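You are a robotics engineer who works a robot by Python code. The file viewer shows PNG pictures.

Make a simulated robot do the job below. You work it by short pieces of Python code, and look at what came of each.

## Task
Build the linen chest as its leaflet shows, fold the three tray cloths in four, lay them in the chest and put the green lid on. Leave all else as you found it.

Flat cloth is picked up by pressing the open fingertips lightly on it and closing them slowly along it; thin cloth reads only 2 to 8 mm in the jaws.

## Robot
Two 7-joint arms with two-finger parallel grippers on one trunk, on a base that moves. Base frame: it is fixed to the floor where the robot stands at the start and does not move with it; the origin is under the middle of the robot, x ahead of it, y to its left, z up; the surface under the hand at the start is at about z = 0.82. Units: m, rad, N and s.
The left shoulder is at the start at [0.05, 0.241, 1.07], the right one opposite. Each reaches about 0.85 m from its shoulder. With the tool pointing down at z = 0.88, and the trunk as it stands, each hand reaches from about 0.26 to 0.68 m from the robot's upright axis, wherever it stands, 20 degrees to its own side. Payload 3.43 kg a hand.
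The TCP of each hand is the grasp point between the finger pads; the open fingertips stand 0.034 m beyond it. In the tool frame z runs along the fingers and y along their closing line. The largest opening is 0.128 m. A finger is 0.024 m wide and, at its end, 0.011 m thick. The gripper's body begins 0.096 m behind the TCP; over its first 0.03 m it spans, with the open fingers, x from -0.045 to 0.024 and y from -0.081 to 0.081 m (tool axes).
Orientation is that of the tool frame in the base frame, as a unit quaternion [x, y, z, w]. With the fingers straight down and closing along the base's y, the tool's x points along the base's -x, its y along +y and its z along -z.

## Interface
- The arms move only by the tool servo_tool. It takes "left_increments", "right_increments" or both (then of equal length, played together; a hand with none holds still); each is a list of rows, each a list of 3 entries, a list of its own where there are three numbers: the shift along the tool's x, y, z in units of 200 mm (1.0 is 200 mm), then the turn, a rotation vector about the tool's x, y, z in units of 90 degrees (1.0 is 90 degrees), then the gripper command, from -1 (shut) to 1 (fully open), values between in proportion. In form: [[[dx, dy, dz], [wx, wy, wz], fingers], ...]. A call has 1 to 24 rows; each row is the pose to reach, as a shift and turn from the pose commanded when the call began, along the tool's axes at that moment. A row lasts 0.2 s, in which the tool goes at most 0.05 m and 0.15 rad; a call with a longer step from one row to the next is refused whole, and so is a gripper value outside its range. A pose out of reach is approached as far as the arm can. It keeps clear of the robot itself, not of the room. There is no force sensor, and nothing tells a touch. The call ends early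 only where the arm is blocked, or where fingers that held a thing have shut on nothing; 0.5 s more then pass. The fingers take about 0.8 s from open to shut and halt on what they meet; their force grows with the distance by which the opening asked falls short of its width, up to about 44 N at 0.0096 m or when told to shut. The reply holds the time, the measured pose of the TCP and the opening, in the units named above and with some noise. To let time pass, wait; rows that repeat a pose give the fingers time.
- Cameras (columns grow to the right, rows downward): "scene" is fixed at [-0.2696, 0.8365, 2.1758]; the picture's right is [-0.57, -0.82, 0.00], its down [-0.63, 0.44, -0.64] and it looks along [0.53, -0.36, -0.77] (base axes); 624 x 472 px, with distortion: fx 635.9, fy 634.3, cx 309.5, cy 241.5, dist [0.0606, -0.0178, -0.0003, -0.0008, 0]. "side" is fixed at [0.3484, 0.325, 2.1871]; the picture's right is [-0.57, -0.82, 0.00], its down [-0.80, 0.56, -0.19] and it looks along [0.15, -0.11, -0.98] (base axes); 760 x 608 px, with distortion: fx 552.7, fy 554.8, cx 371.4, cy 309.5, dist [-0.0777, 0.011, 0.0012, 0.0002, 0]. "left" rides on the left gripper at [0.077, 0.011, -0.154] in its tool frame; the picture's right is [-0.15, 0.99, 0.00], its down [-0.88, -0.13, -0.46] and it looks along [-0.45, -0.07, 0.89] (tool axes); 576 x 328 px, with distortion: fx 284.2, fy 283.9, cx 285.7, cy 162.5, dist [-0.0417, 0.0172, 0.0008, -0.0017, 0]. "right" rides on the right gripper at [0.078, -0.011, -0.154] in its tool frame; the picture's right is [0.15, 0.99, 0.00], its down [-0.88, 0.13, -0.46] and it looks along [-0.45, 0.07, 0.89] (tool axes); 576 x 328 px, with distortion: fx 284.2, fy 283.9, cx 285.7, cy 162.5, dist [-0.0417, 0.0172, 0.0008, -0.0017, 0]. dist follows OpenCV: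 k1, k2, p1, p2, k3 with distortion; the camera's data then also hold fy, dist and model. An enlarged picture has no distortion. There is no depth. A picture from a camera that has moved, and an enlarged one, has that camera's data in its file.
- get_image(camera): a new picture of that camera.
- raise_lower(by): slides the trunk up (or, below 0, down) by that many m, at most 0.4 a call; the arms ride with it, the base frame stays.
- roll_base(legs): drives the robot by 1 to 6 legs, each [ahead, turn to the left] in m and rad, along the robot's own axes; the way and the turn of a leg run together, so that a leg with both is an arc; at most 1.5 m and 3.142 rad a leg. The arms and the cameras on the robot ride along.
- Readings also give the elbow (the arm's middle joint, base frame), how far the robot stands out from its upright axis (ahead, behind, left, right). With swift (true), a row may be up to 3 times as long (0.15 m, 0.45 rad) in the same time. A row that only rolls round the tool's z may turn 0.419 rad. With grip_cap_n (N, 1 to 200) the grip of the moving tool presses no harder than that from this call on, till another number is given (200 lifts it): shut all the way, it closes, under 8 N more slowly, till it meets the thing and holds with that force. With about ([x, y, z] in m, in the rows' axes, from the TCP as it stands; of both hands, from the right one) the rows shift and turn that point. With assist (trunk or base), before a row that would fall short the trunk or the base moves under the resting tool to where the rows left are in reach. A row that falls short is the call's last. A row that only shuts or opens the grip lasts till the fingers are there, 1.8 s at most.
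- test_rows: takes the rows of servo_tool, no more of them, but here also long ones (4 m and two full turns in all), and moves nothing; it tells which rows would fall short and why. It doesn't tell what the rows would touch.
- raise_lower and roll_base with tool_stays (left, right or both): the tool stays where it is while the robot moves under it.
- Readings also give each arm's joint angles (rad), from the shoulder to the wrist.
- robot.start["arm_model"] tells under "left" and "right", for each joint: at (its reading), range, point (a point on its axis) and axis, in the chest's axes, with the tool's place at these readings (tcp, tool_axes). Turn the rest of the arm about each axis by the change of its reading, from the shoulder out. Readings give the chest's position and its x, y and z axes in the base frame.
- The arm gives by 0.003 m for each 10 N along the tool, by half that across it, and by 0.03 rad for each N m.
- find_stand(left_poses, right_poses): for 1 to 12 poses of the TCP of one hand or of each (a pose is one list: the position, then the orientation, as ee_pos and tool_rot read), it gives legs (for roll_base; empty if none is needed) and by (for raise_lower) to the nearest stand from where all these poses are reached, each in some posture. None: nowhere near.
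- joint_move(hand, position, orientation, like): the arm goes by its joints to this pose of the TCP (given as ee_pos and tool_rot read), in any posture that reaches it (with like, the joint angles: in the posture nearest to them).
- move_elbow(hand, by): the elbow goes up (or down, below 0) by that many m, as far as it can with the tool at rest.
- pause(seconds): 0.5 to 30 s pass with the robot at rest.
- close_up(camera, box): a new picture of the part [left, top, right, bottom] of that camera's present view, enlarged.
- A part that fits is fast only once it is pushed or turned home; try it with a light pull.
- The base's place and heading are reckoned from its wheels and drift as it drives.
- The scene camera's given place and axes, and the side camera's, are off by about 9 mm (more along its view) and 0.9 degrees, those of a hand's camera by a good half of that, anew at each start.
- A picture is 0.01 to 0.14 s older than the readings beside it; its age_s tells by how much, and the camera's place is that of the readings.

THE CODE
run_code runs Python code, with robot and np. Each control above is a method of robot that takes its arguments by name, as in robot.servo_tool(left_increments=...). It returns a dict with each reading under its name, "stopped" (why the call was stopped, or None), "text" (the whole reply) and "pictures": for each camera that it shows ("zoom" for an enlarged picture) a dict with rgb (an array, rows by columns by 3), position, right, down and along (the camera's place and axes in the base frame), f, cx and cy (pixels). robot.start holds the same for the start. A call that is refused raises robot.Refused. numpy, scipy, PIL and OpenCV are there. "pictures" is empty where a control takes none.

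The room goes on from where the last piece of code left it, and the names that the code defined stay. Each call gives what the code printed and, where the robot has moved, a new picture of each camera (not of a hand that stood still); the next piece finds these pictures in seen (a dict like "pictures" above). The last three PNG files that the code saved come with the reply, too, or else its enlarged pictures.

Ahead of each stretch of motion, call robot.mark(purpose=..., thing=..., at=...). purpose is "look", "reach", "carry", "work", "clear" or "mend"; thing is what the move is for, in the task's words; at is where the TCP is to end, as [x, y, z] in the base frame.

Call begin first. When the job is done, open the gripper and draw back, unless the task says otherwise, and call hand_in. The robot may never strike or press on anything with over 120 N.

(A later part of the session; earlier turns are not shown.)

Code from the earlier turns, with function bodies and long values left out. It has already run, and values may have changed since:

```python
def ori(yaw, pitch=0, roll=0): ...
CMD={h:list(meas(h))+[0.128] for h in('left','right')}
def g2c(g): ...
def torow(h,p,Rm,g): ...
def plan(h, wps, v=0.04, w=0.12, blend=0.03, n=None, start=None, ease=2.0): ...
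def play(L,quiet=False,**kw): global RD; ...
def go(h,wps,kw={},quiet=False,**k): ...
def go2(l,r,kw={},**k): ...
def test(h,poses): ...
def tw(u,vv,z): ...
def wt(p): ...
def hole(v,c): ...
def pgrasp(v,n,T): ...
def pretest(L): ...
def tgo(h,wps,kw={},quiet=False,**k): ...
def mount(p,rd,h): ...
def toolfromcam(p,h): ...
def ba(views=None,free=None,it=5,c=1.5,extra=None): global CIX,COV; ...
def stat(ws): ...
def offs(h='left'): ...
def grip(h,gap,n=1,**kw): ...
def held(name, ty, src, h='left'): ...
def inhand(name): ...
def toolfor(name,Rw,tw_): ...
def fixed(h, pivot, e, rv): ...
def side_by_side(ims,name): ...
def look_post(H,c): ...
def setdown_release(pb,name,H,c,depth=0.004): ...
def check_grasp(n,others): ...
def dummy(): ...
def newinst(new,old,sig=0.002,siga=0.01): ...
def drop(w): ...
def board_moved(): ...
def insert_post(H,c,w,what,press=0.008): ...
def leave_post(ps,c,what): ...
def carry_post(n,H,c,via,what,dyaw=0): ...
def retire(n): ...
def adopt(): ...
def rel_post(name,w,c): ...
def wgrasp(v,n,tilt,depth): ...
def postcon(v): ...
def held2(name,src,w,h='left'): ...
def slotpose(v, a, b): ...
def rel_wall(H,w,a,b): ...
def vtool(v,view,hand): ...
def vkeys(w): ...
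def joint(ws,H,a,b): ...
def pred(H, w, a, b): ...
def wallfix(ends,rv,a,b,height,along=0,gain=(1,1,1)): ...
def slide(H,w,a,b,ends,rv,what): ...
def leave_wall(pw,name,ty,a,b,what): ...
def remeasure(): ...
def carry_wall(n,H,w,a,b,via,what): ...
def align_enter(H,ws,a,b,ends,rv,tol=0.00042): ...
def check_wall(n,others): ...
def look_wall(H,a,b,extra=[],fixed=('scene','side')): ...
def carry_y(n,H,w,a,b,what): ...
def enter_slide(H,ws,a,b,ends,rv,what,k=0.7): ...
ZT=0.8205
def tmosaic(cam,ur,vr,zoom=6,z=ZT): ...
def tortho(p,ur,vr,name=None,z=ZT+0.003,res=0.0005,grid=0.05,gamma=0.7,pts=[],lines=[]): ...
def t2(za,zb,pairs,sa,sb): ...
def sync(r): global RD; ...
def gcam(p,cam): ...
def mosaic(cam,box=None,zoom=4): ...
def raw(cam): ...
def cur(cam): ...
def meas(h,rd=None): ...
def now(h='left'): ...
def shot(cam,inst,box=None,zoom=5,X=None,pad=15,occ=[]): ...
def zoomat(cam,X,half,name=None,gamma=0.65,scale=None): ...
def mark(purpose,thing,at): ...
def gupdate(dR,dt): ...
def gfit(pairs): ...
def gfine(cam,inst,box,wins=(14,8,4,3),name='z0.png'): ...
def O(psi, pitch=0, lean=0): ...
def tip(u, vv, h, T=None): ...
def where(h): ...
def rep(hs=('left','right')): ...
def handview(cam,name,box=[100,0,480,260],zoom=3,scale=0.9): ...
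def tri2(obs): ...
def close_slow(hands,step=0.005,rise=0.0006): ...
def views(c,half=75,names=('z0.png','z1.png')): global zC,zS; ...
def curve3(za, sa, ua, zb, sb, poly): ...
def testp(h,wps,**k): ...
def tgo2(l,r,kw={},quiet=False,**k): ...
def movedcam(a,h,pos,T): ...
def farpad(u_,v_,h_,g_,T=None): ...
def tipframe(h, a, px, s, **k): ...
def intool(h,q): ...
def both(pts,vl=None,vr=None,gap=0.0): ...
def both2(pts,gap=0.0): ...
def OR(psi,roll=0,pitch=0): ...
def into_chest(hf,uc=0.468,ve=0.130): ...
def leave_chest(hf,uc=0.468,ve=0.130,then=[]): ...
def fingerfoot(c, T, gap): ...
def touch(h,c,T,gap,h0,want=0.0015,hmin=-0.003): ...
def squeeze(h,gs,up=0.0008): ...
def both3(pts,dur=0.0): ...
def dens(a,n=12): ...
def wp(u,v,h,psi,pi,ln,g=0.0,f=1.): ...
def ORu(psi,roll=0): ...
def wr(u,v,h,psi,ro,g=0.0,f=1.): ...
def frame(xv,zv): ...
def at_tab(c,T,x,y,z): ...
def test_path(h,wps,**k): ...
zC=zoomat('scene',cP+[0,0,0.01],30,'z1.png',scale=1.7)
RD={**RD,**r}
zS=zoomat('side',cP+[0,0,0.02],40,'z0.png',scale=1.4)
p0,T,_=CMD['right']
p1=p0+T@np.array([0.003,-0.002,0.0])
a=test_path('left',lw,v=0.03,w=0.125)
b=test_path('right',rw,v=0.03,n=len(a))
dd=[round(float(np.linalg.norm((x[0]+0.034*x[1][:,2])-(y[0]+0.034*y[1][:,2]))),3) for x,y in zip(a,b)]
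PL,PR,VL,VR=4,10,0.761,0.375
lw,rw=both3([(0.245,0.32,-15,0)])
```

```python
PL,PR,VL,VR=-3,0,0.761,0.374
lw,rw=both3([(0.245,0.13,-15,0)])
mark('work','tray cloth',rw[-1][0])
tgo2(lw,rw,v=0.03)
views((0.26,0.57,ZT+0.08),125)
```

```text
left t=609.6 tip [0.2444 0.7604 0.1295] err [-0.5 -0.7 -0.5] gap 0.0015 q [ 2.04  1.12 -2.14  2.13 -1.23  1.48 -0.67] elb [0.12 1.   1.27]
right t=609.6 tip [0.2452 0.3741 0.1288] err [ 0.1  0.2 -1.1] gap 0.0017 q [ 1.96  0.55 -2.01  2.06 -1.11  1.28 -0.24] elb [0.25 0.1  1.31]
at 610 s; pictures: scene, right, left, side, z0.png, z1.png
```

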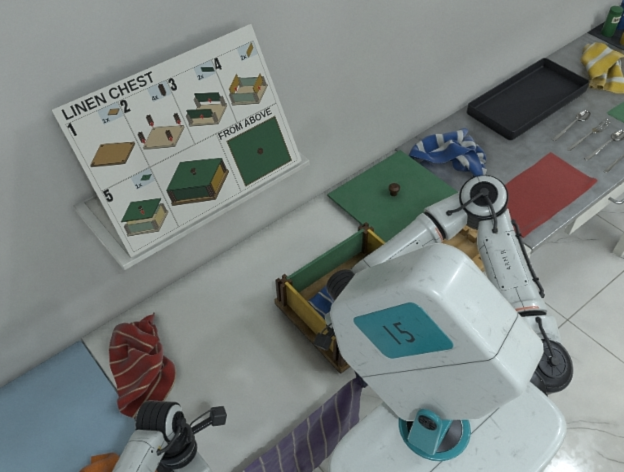

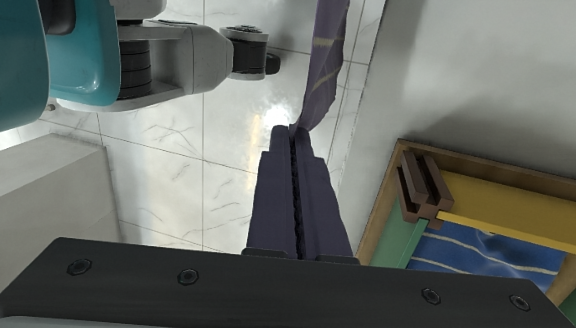

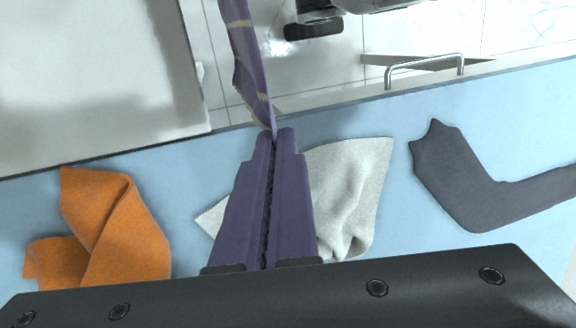

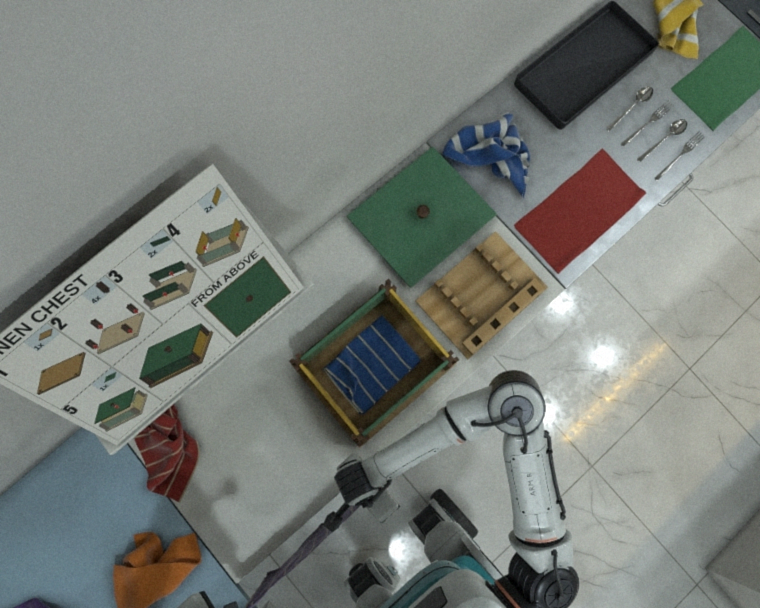

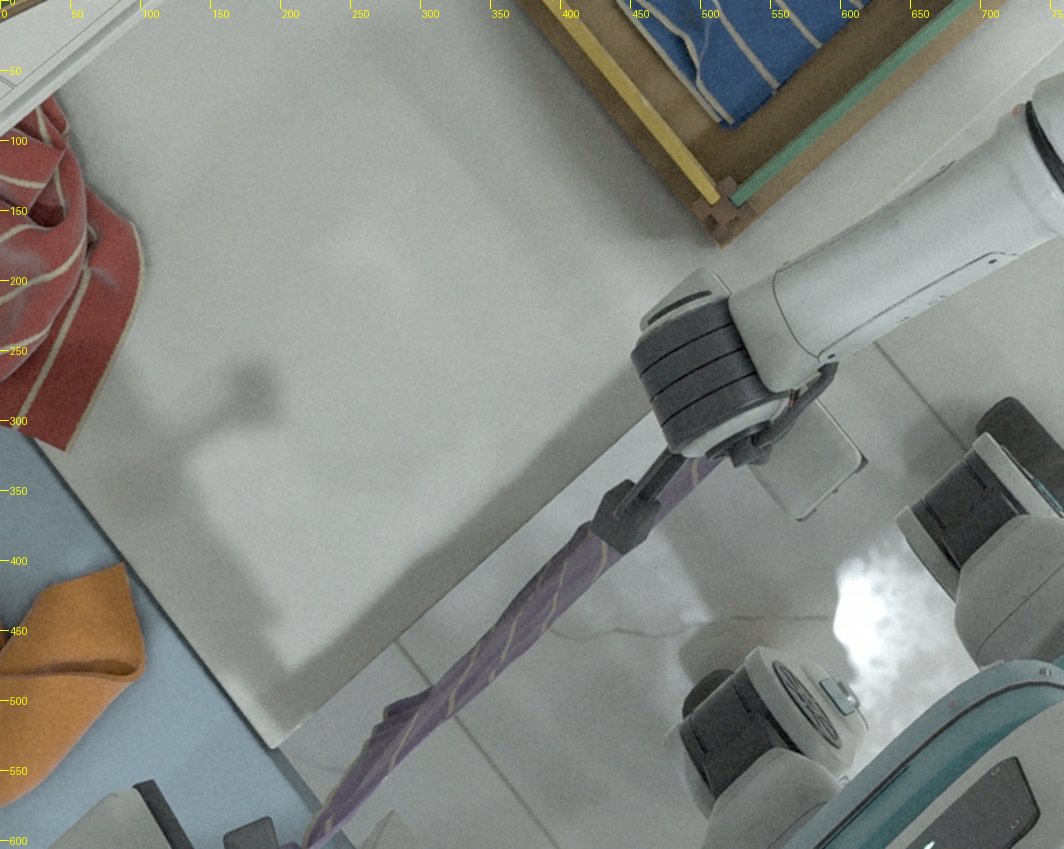

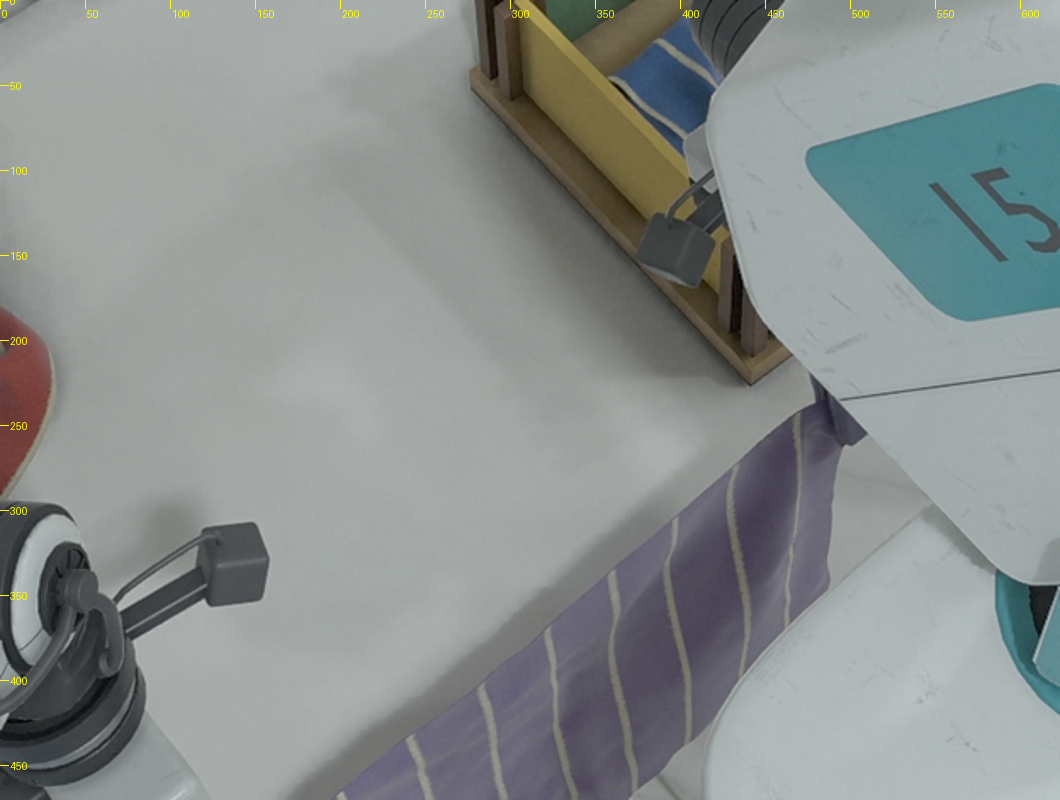

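```python
def two(pts):
    lw=[wp(q[0],q[2],q[4],90,q[6],q[5],0.0,q[8] if len(q)>8 else 1.) for q in pts]
    rw=[wp(q[1],q[3],q[4],-90,q[7],q[5],0.0,q[8] if len(q)>8 else 1.) for q in pts]
    return lw,rw
# (ul,ur,vl,vr,h,lean,PL,PR)
lw,rw=two([(0.32,0.32,0.763,0.374,0.075,-20,1,4),(0.47,0.47,0.765,0.373,0.045,-15,5,9),(0.52,0.52,0.765,0.373,0.055,-3,5,9),(0.572,0.572,0.765,0.373,0.072,10,5,9)])
mark('work','tray cloth',rw[-1][0])
tgo2(lw,rw,v=0.03)
zm=tmosaic('side',(0.27,0.62),(0.32,0.82));tortho(zm,(0.27,0.62),(0.32,0.82),'z0.png',z=ZT+0.002)
zC=zoomat('scene',tw(0.44,0.59,ZT+0.02),120,'z1.png',scale=1.7)
```

```text
left t=613.2 tip [0.5718 0.7648 0.0715] err [-0.1 -0.  -0.5] gap 0.0015 q [ 1.73  0.5  -2.12  1.09 -1.38  1.13 -1.01] elb [0.27 0.86 1.25]
right t=613.2 tip [0.5726 0.3739 0.0728] err [0.4 0.8 0.8] gap 0.0017 q [ 1.7   0.08 -2.11  0.92 -1.38  1.22 -0.74] elb [0.3  0.24 1.25]
at 614 s; pictures: scene, right, left, side, z0.png, z1.png
```

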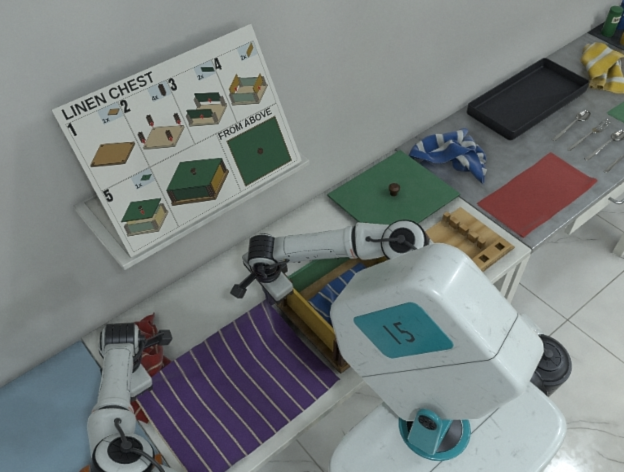

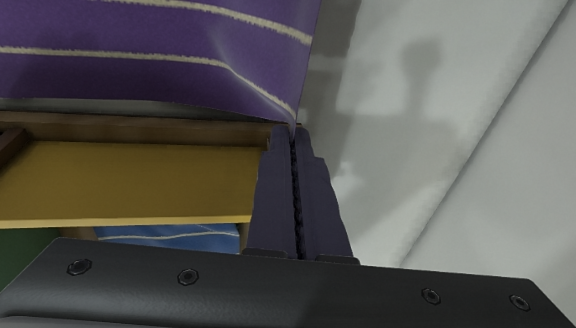

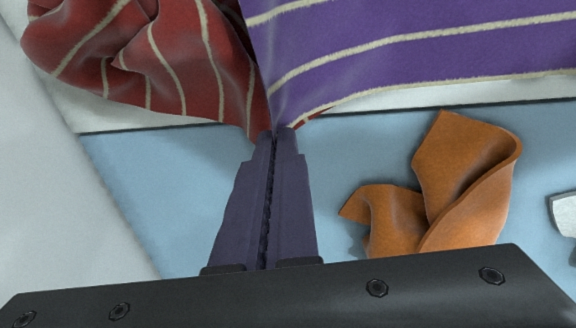

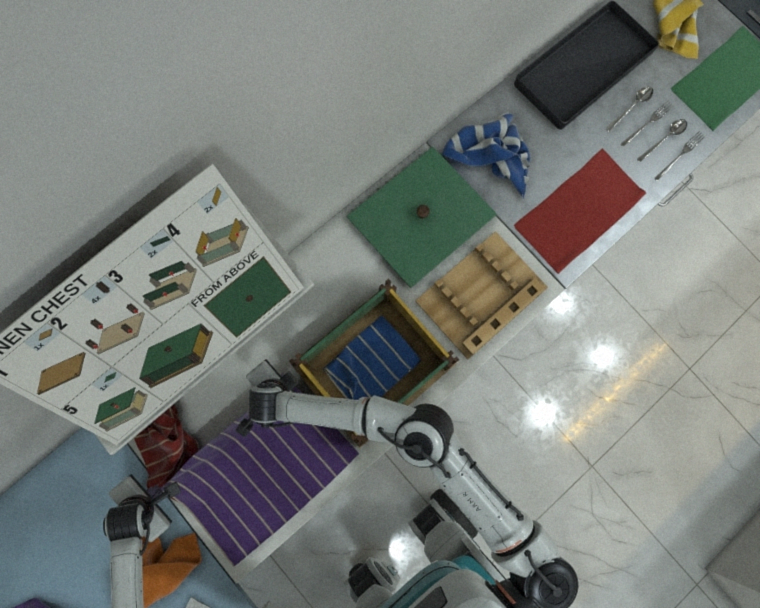

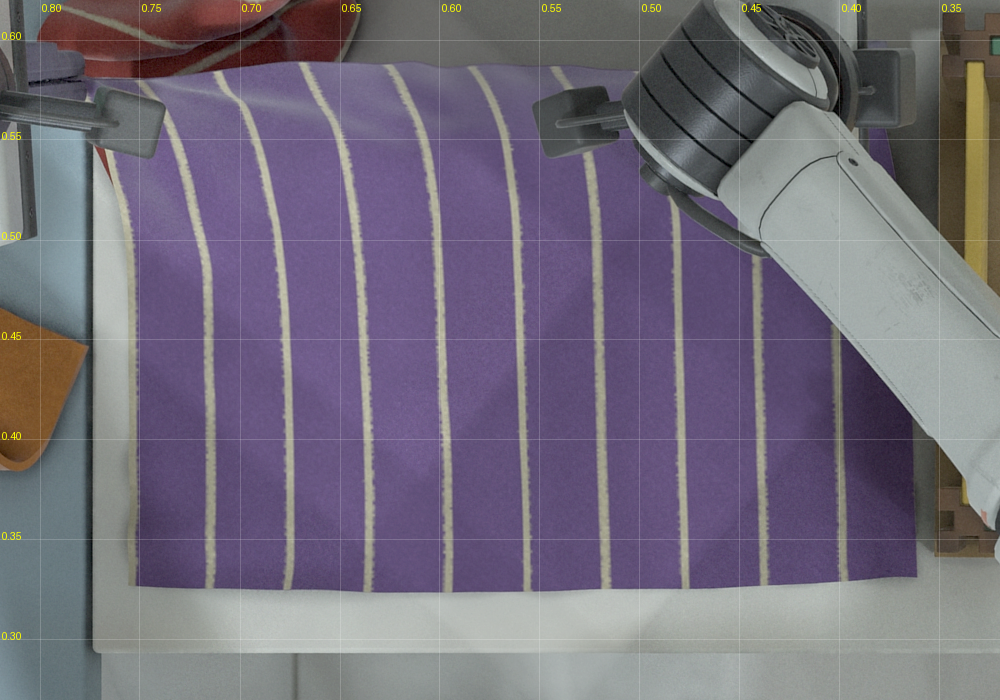

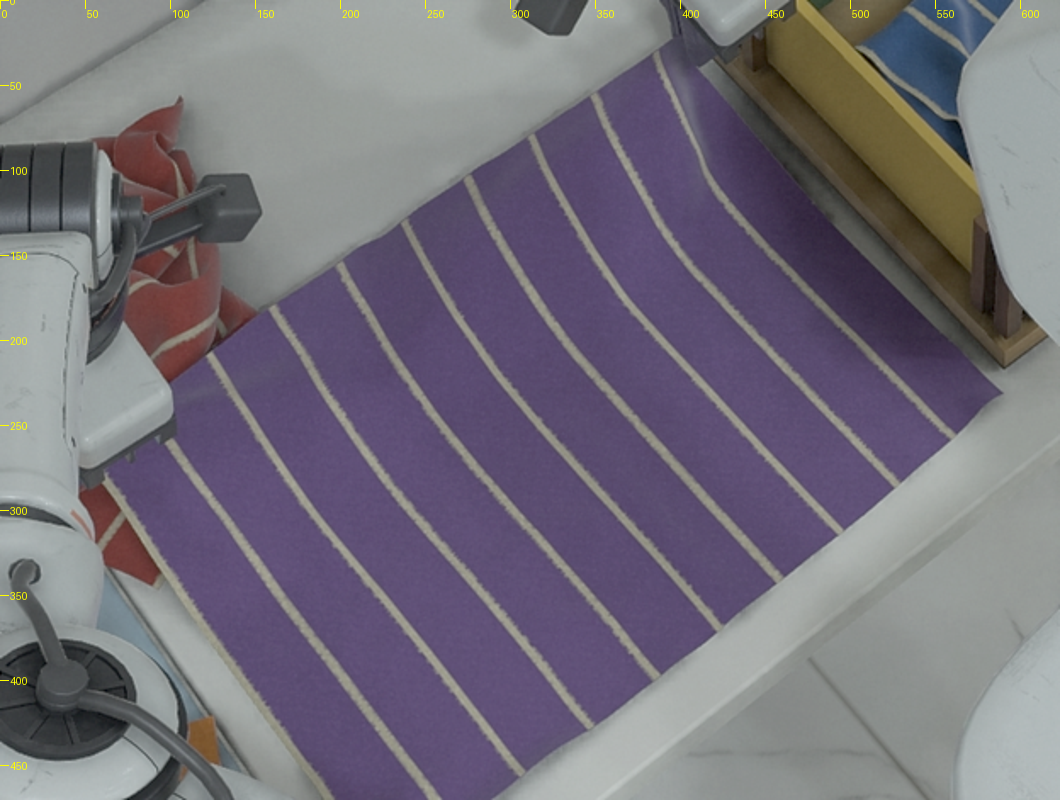

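```python
lw,rw=two([(0.495,0.495,0.763,0.372,0.10,16,5,9),(0.41,0.412,0.760,0.370,0.065,26,5,8),(0.344,0.346,0.758,0.369,0.017,32,5,8,0.6)])
mark('work','tray cloth',rw[-1][0])
tgo2(lw,rw,v=0.03)
zm=tmosaic('side',(0.27,0.62),(0.32,0.82));tortho(zm,(0.27,0.62),(0.32,0.82),'z0.png',z=ZT+0.004)
zC=zoomat('scene',tw(0.40,0.57,ZT+0.02),110,'z1.png',scale=1.7)
```

```text
left t=617.0 tip [0.3435 0.7574 0.0167] err [-0.5 -0.5 -0.3] gap 0.0015 q [ 1.51  1.12 -2.18  2.39 -2.71  1.22  0.08] elb [0.13 1.   1.2 ]
right t=617.0 tip [0.3472 0.369  0.0169] err [ 1.1 -0.1 -0.2] gap 0.0017 q [ 1.74  0.23 -2.31  2.21 -2.33  1.35  0.7 ] elb [0.3  0.19 1.25]
at 617 s; pictures: scene, right, left, side, z0.png, z1.png
```

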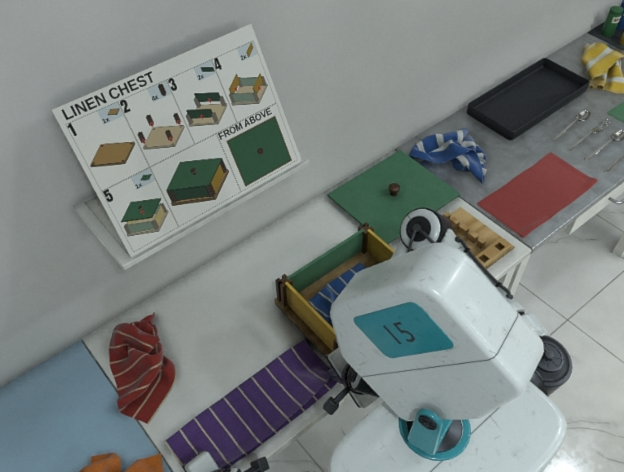

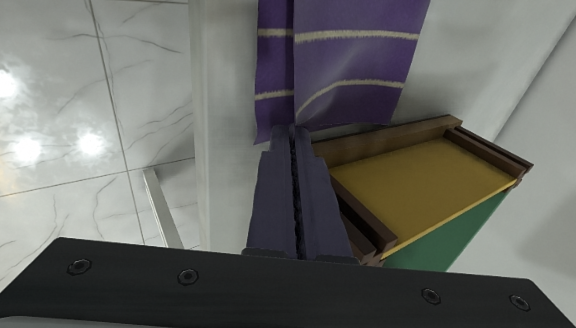

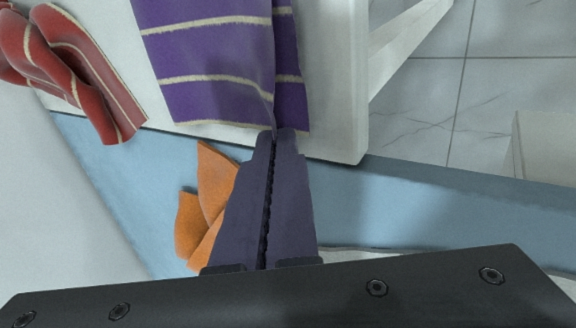

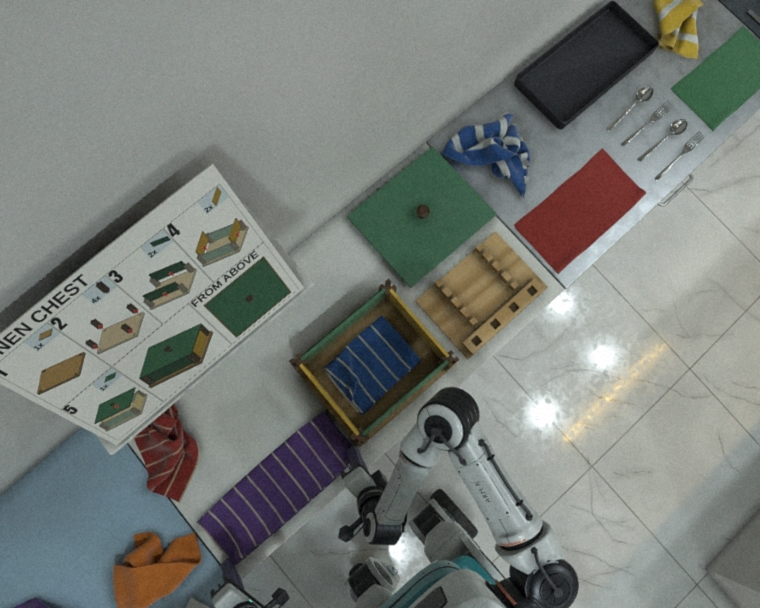

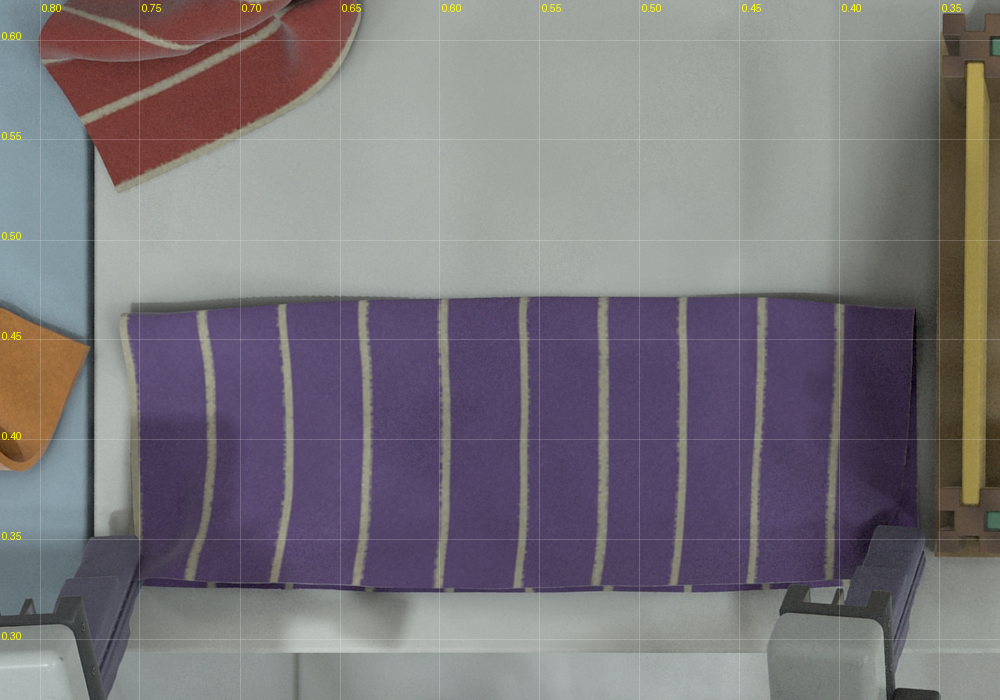

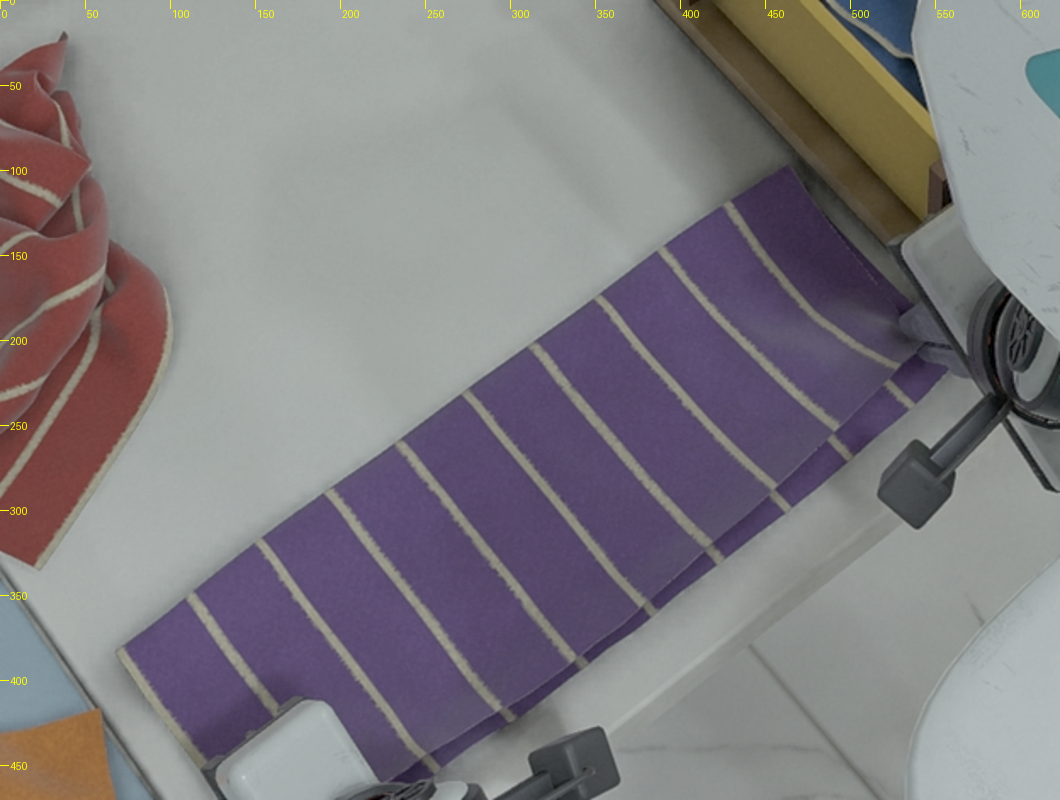

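```python
mark('clear','tray cloth',tip(0.30,0.38,0.12))
play({h:[(CMD[h][0]+[0,0,0.005],CMD[h][1],0.024)]*2 for h in('left','right')},quiet=True)
lw=[wp(0.312,0.758,0.04,90,5,24,0.024,0.6),wp(0.30,0.76,0.12,90,3,12,0.03),wp(0.32,0.80,0.2,90,0,5,0.04)]
rw=[wp(0.313,0.371,0.04,-90,8,24,0.024,0.6),wp(0.30,0.385,0.12,-90,4,12,0.03),wp(0.36,0.50,0.11,-25,0,2,0.04)]
tgo2(lw,rw,v=0.035)
zm=tmosaic('side',(0.27,0.62),(0.32,0.82));tortho(zm,(0.27,0.62),(0.32,0.82),'z0.png',z=ZT+0.004)
zC=zoomat('scene',tw(0.40,0.57,ZT+0.02),110,'z1.png',scale=1.7)
aR=handview('right','z2.png',[100,0,576,250],zoom=2,scale=1.25)
```

```text
left t=621.6 tip [0.32   0.7994 0.1997] err [-0.1 -0.5 -0.3] gap 0.0406 q [ 2.05  1.26 -1.84  2.15 -1.42  1.59 -0.7 ] elb [0.09 1.02 1.26]
right t=621.6 tip [0.3604 0.4999 0.1096] err [ 0.4 -0.1 -0.4] gap 0.0398 q [ 1.81  0.15 -1.88  1.65 -1.39  1.28 -1.26] elb [0.29 0.22 1.28]
at 622 s; pictures: scene, right, left, side, z0.png, z1.png, z2.png
```

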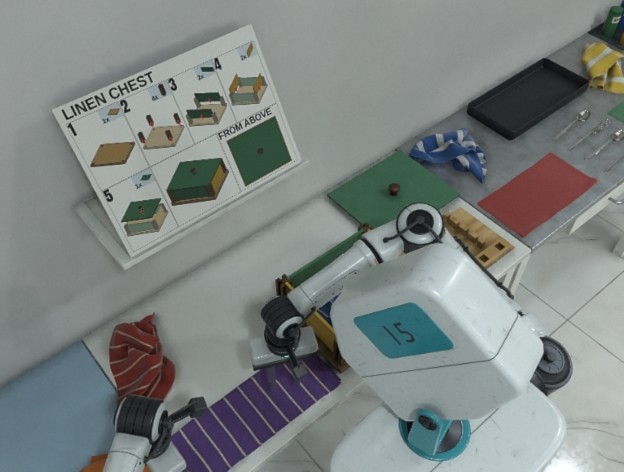

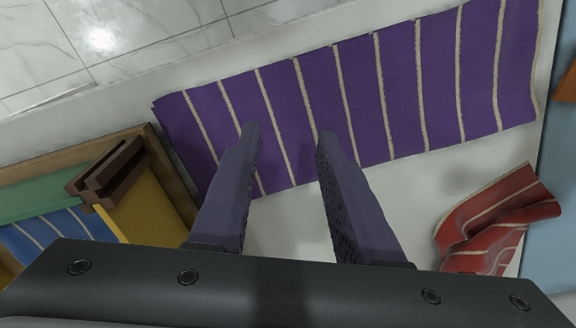

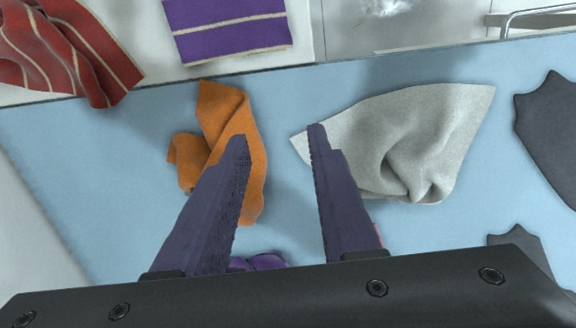

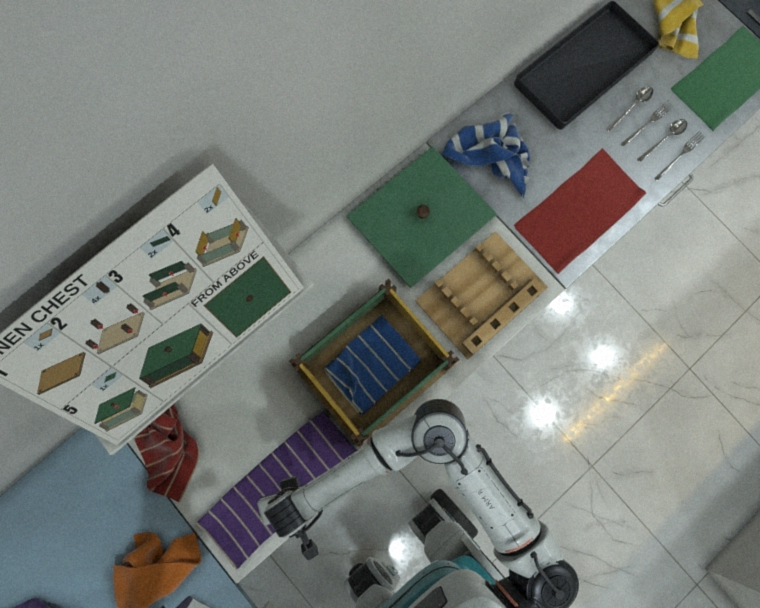

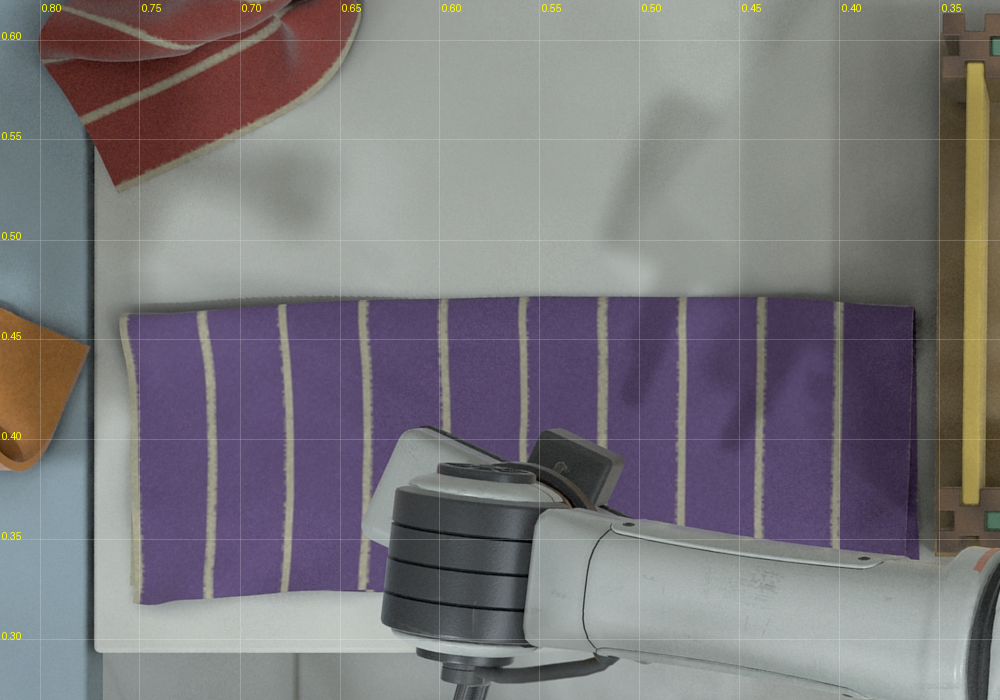

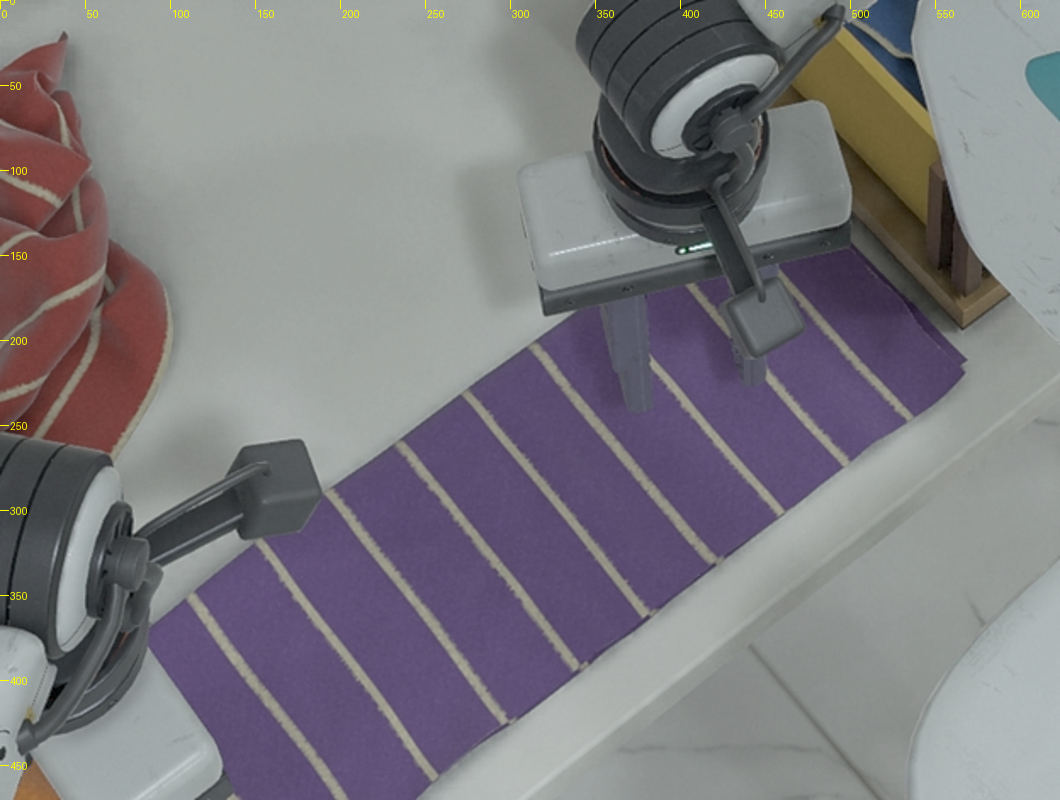

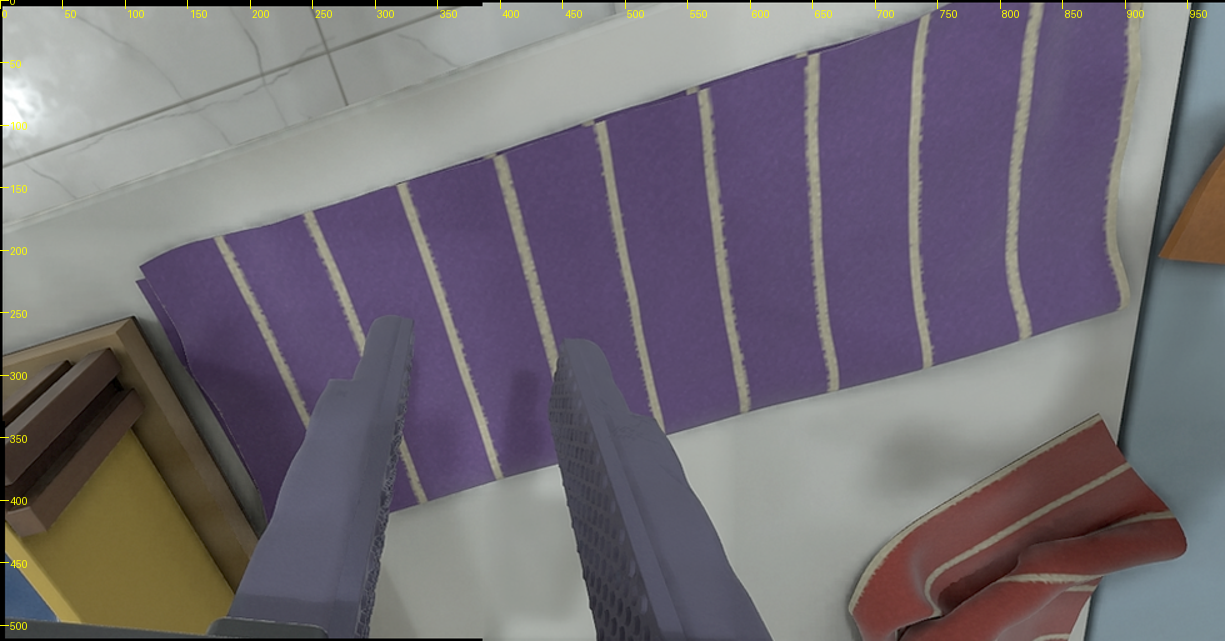

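```python
pm=(0.390,0.558);T=O(0)
mark('reach','tray cloth',tip(*pm,0.0,T))
tgo('right',[(tip(pm[0]-0.003,pm[1]-0.004,0.04,T),T,0.04),(tip(*pm,0.008,T),T,0.04,0.6),(tip(*pm,-0.0014,T),T,0.04,0.25)],v=0.035,blend=0.015)
print((offs('right')[0]*1e3).round(2))
aR0=handview('right','z0.png',[120,0,460,230],zoom=3,scale=1.1)
mark('work','tray cloth',CMD['right'][0])
CMDp=CMD['right'][0].copy()
play({'right':[(CMDp+[0,0,-0.0005+3e-4*(i%2)],CMD['right'][1],g_) for i,g_ in enumerate([0.04,0.036,0.032,0.028,0.024,0.020,0.020])]})
zC=zoomat('scene',tw(0.37,0.56,ZT+0.02),55,'z1.png',scale=1.7)
aR=handview('right','z2.png',[120,0,460,230],zoom=3,scale=1.1)
```

```text
right t=623.5 tip [0.3908 0.5585 0.0009] err [0.7 0.6 2.3] gap 0.0396 q [ 1.53 -0.1  -1.95  1.21 -1.48  1.21 -1.84] elb [0.3  0.29 1.2 ]
[0.52 0.7  2.12]
right t=625.7 tip [0.3908 0.559  0.0009] err [0.5 0.9 2.8] gap 0.0179 q [ 1.53 -0.09 -1.95  1.22 -1.48  1.2  -1.83] elb [0.3  0.29 1.2 ]
at 626 s; pictures: scene, right, side, z0.png, z1.png, z2.png
```

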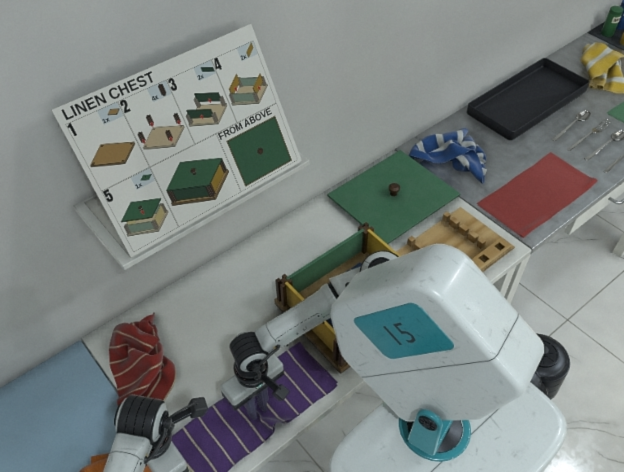

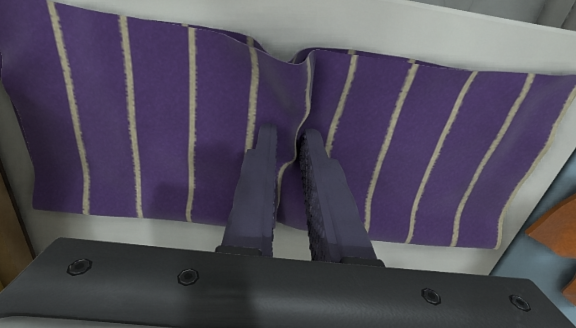

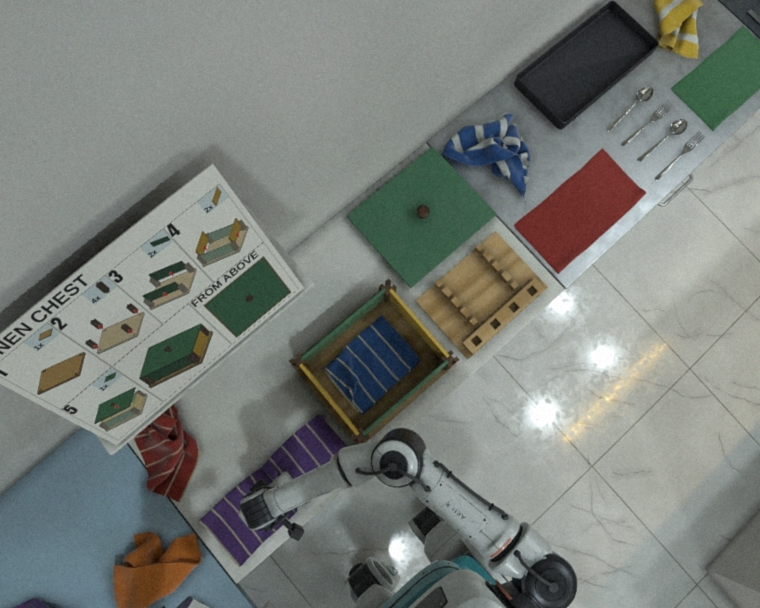

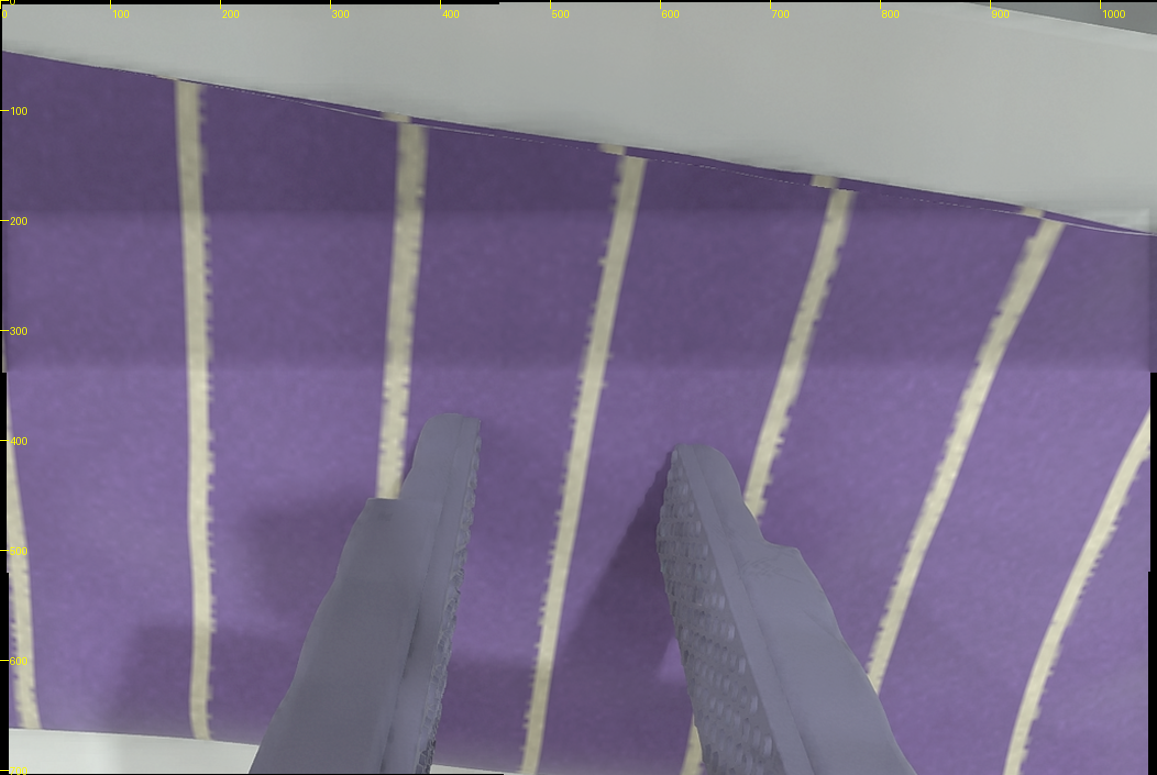

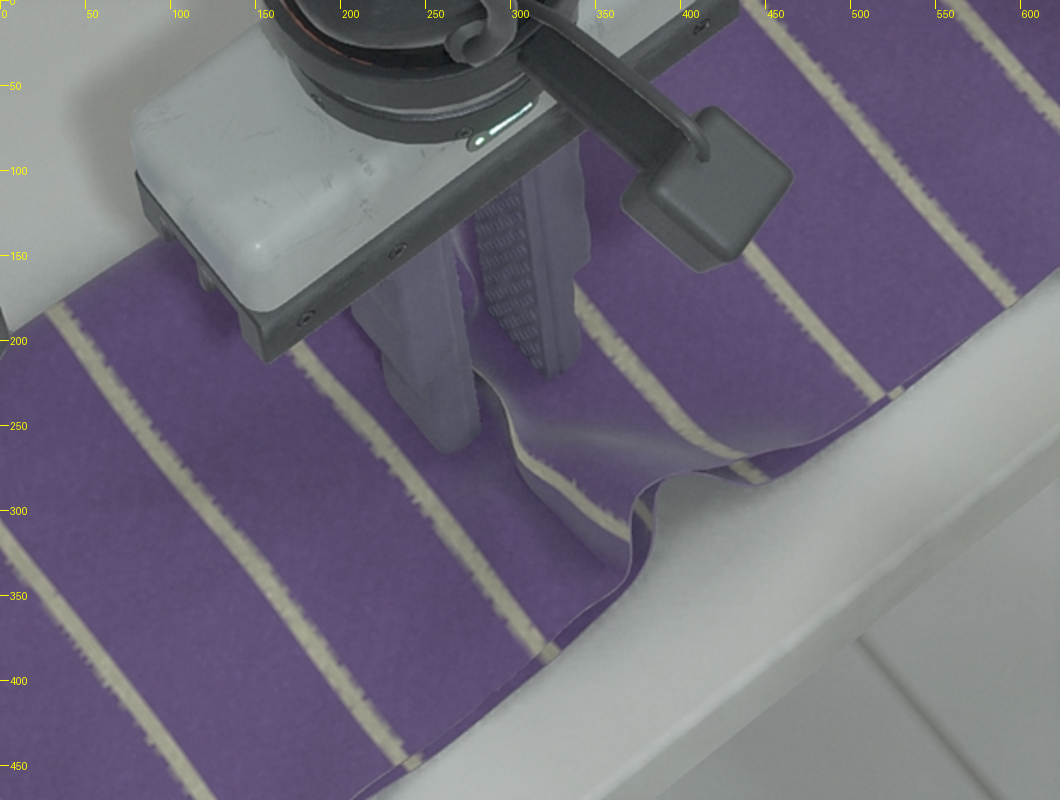

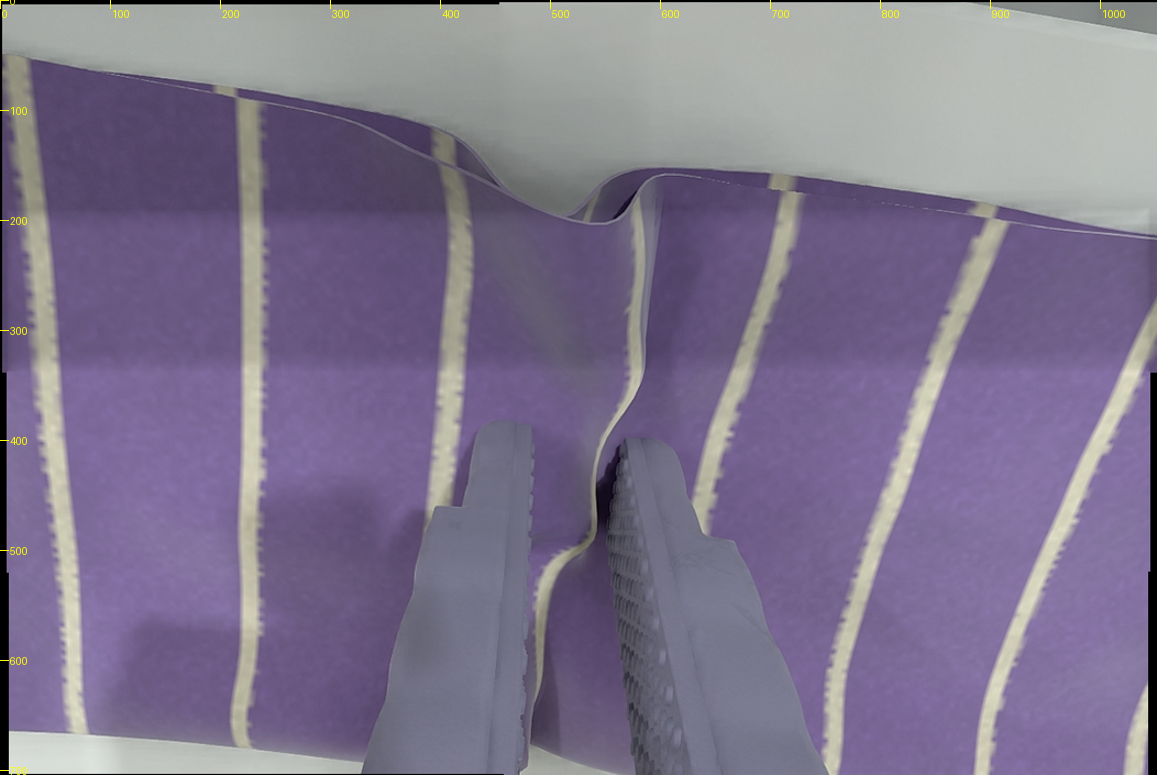

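```python
play({'right':[(CMDp+[0,0,-0.0005+3e-4*(i%2)],CMD['right'][1],g_) for i,g_ in enumerate([0.014,0.0,0.0])]})
zC=zoomat('scene',tw(0.37,0.56,ZT+0.02),55,'z1.png',scale=1.7)
aR=handview('right','z2.png',[0,0,576,260],zoom=2,scale=1.1)
zm=tmosaic('side',(0.27,0.55),(0.32,0.82));tortho(zm,(0.27,0.55),(0.32,0.82),'z0.png',z=ZT+0.004)
```

```text
right t=627.3 tip [0.3908 0.5594 0.0009] err [0.5 1.4 2.8] gap 0.0017 q [ 1.53 -0.09 -1.95  1.22 -1.48  1.2  -1.83] elb [0.3  0.29 1.2 ]
at 627 s; pictures: scene, right, side, z1.png, z2.png, z0.png
```

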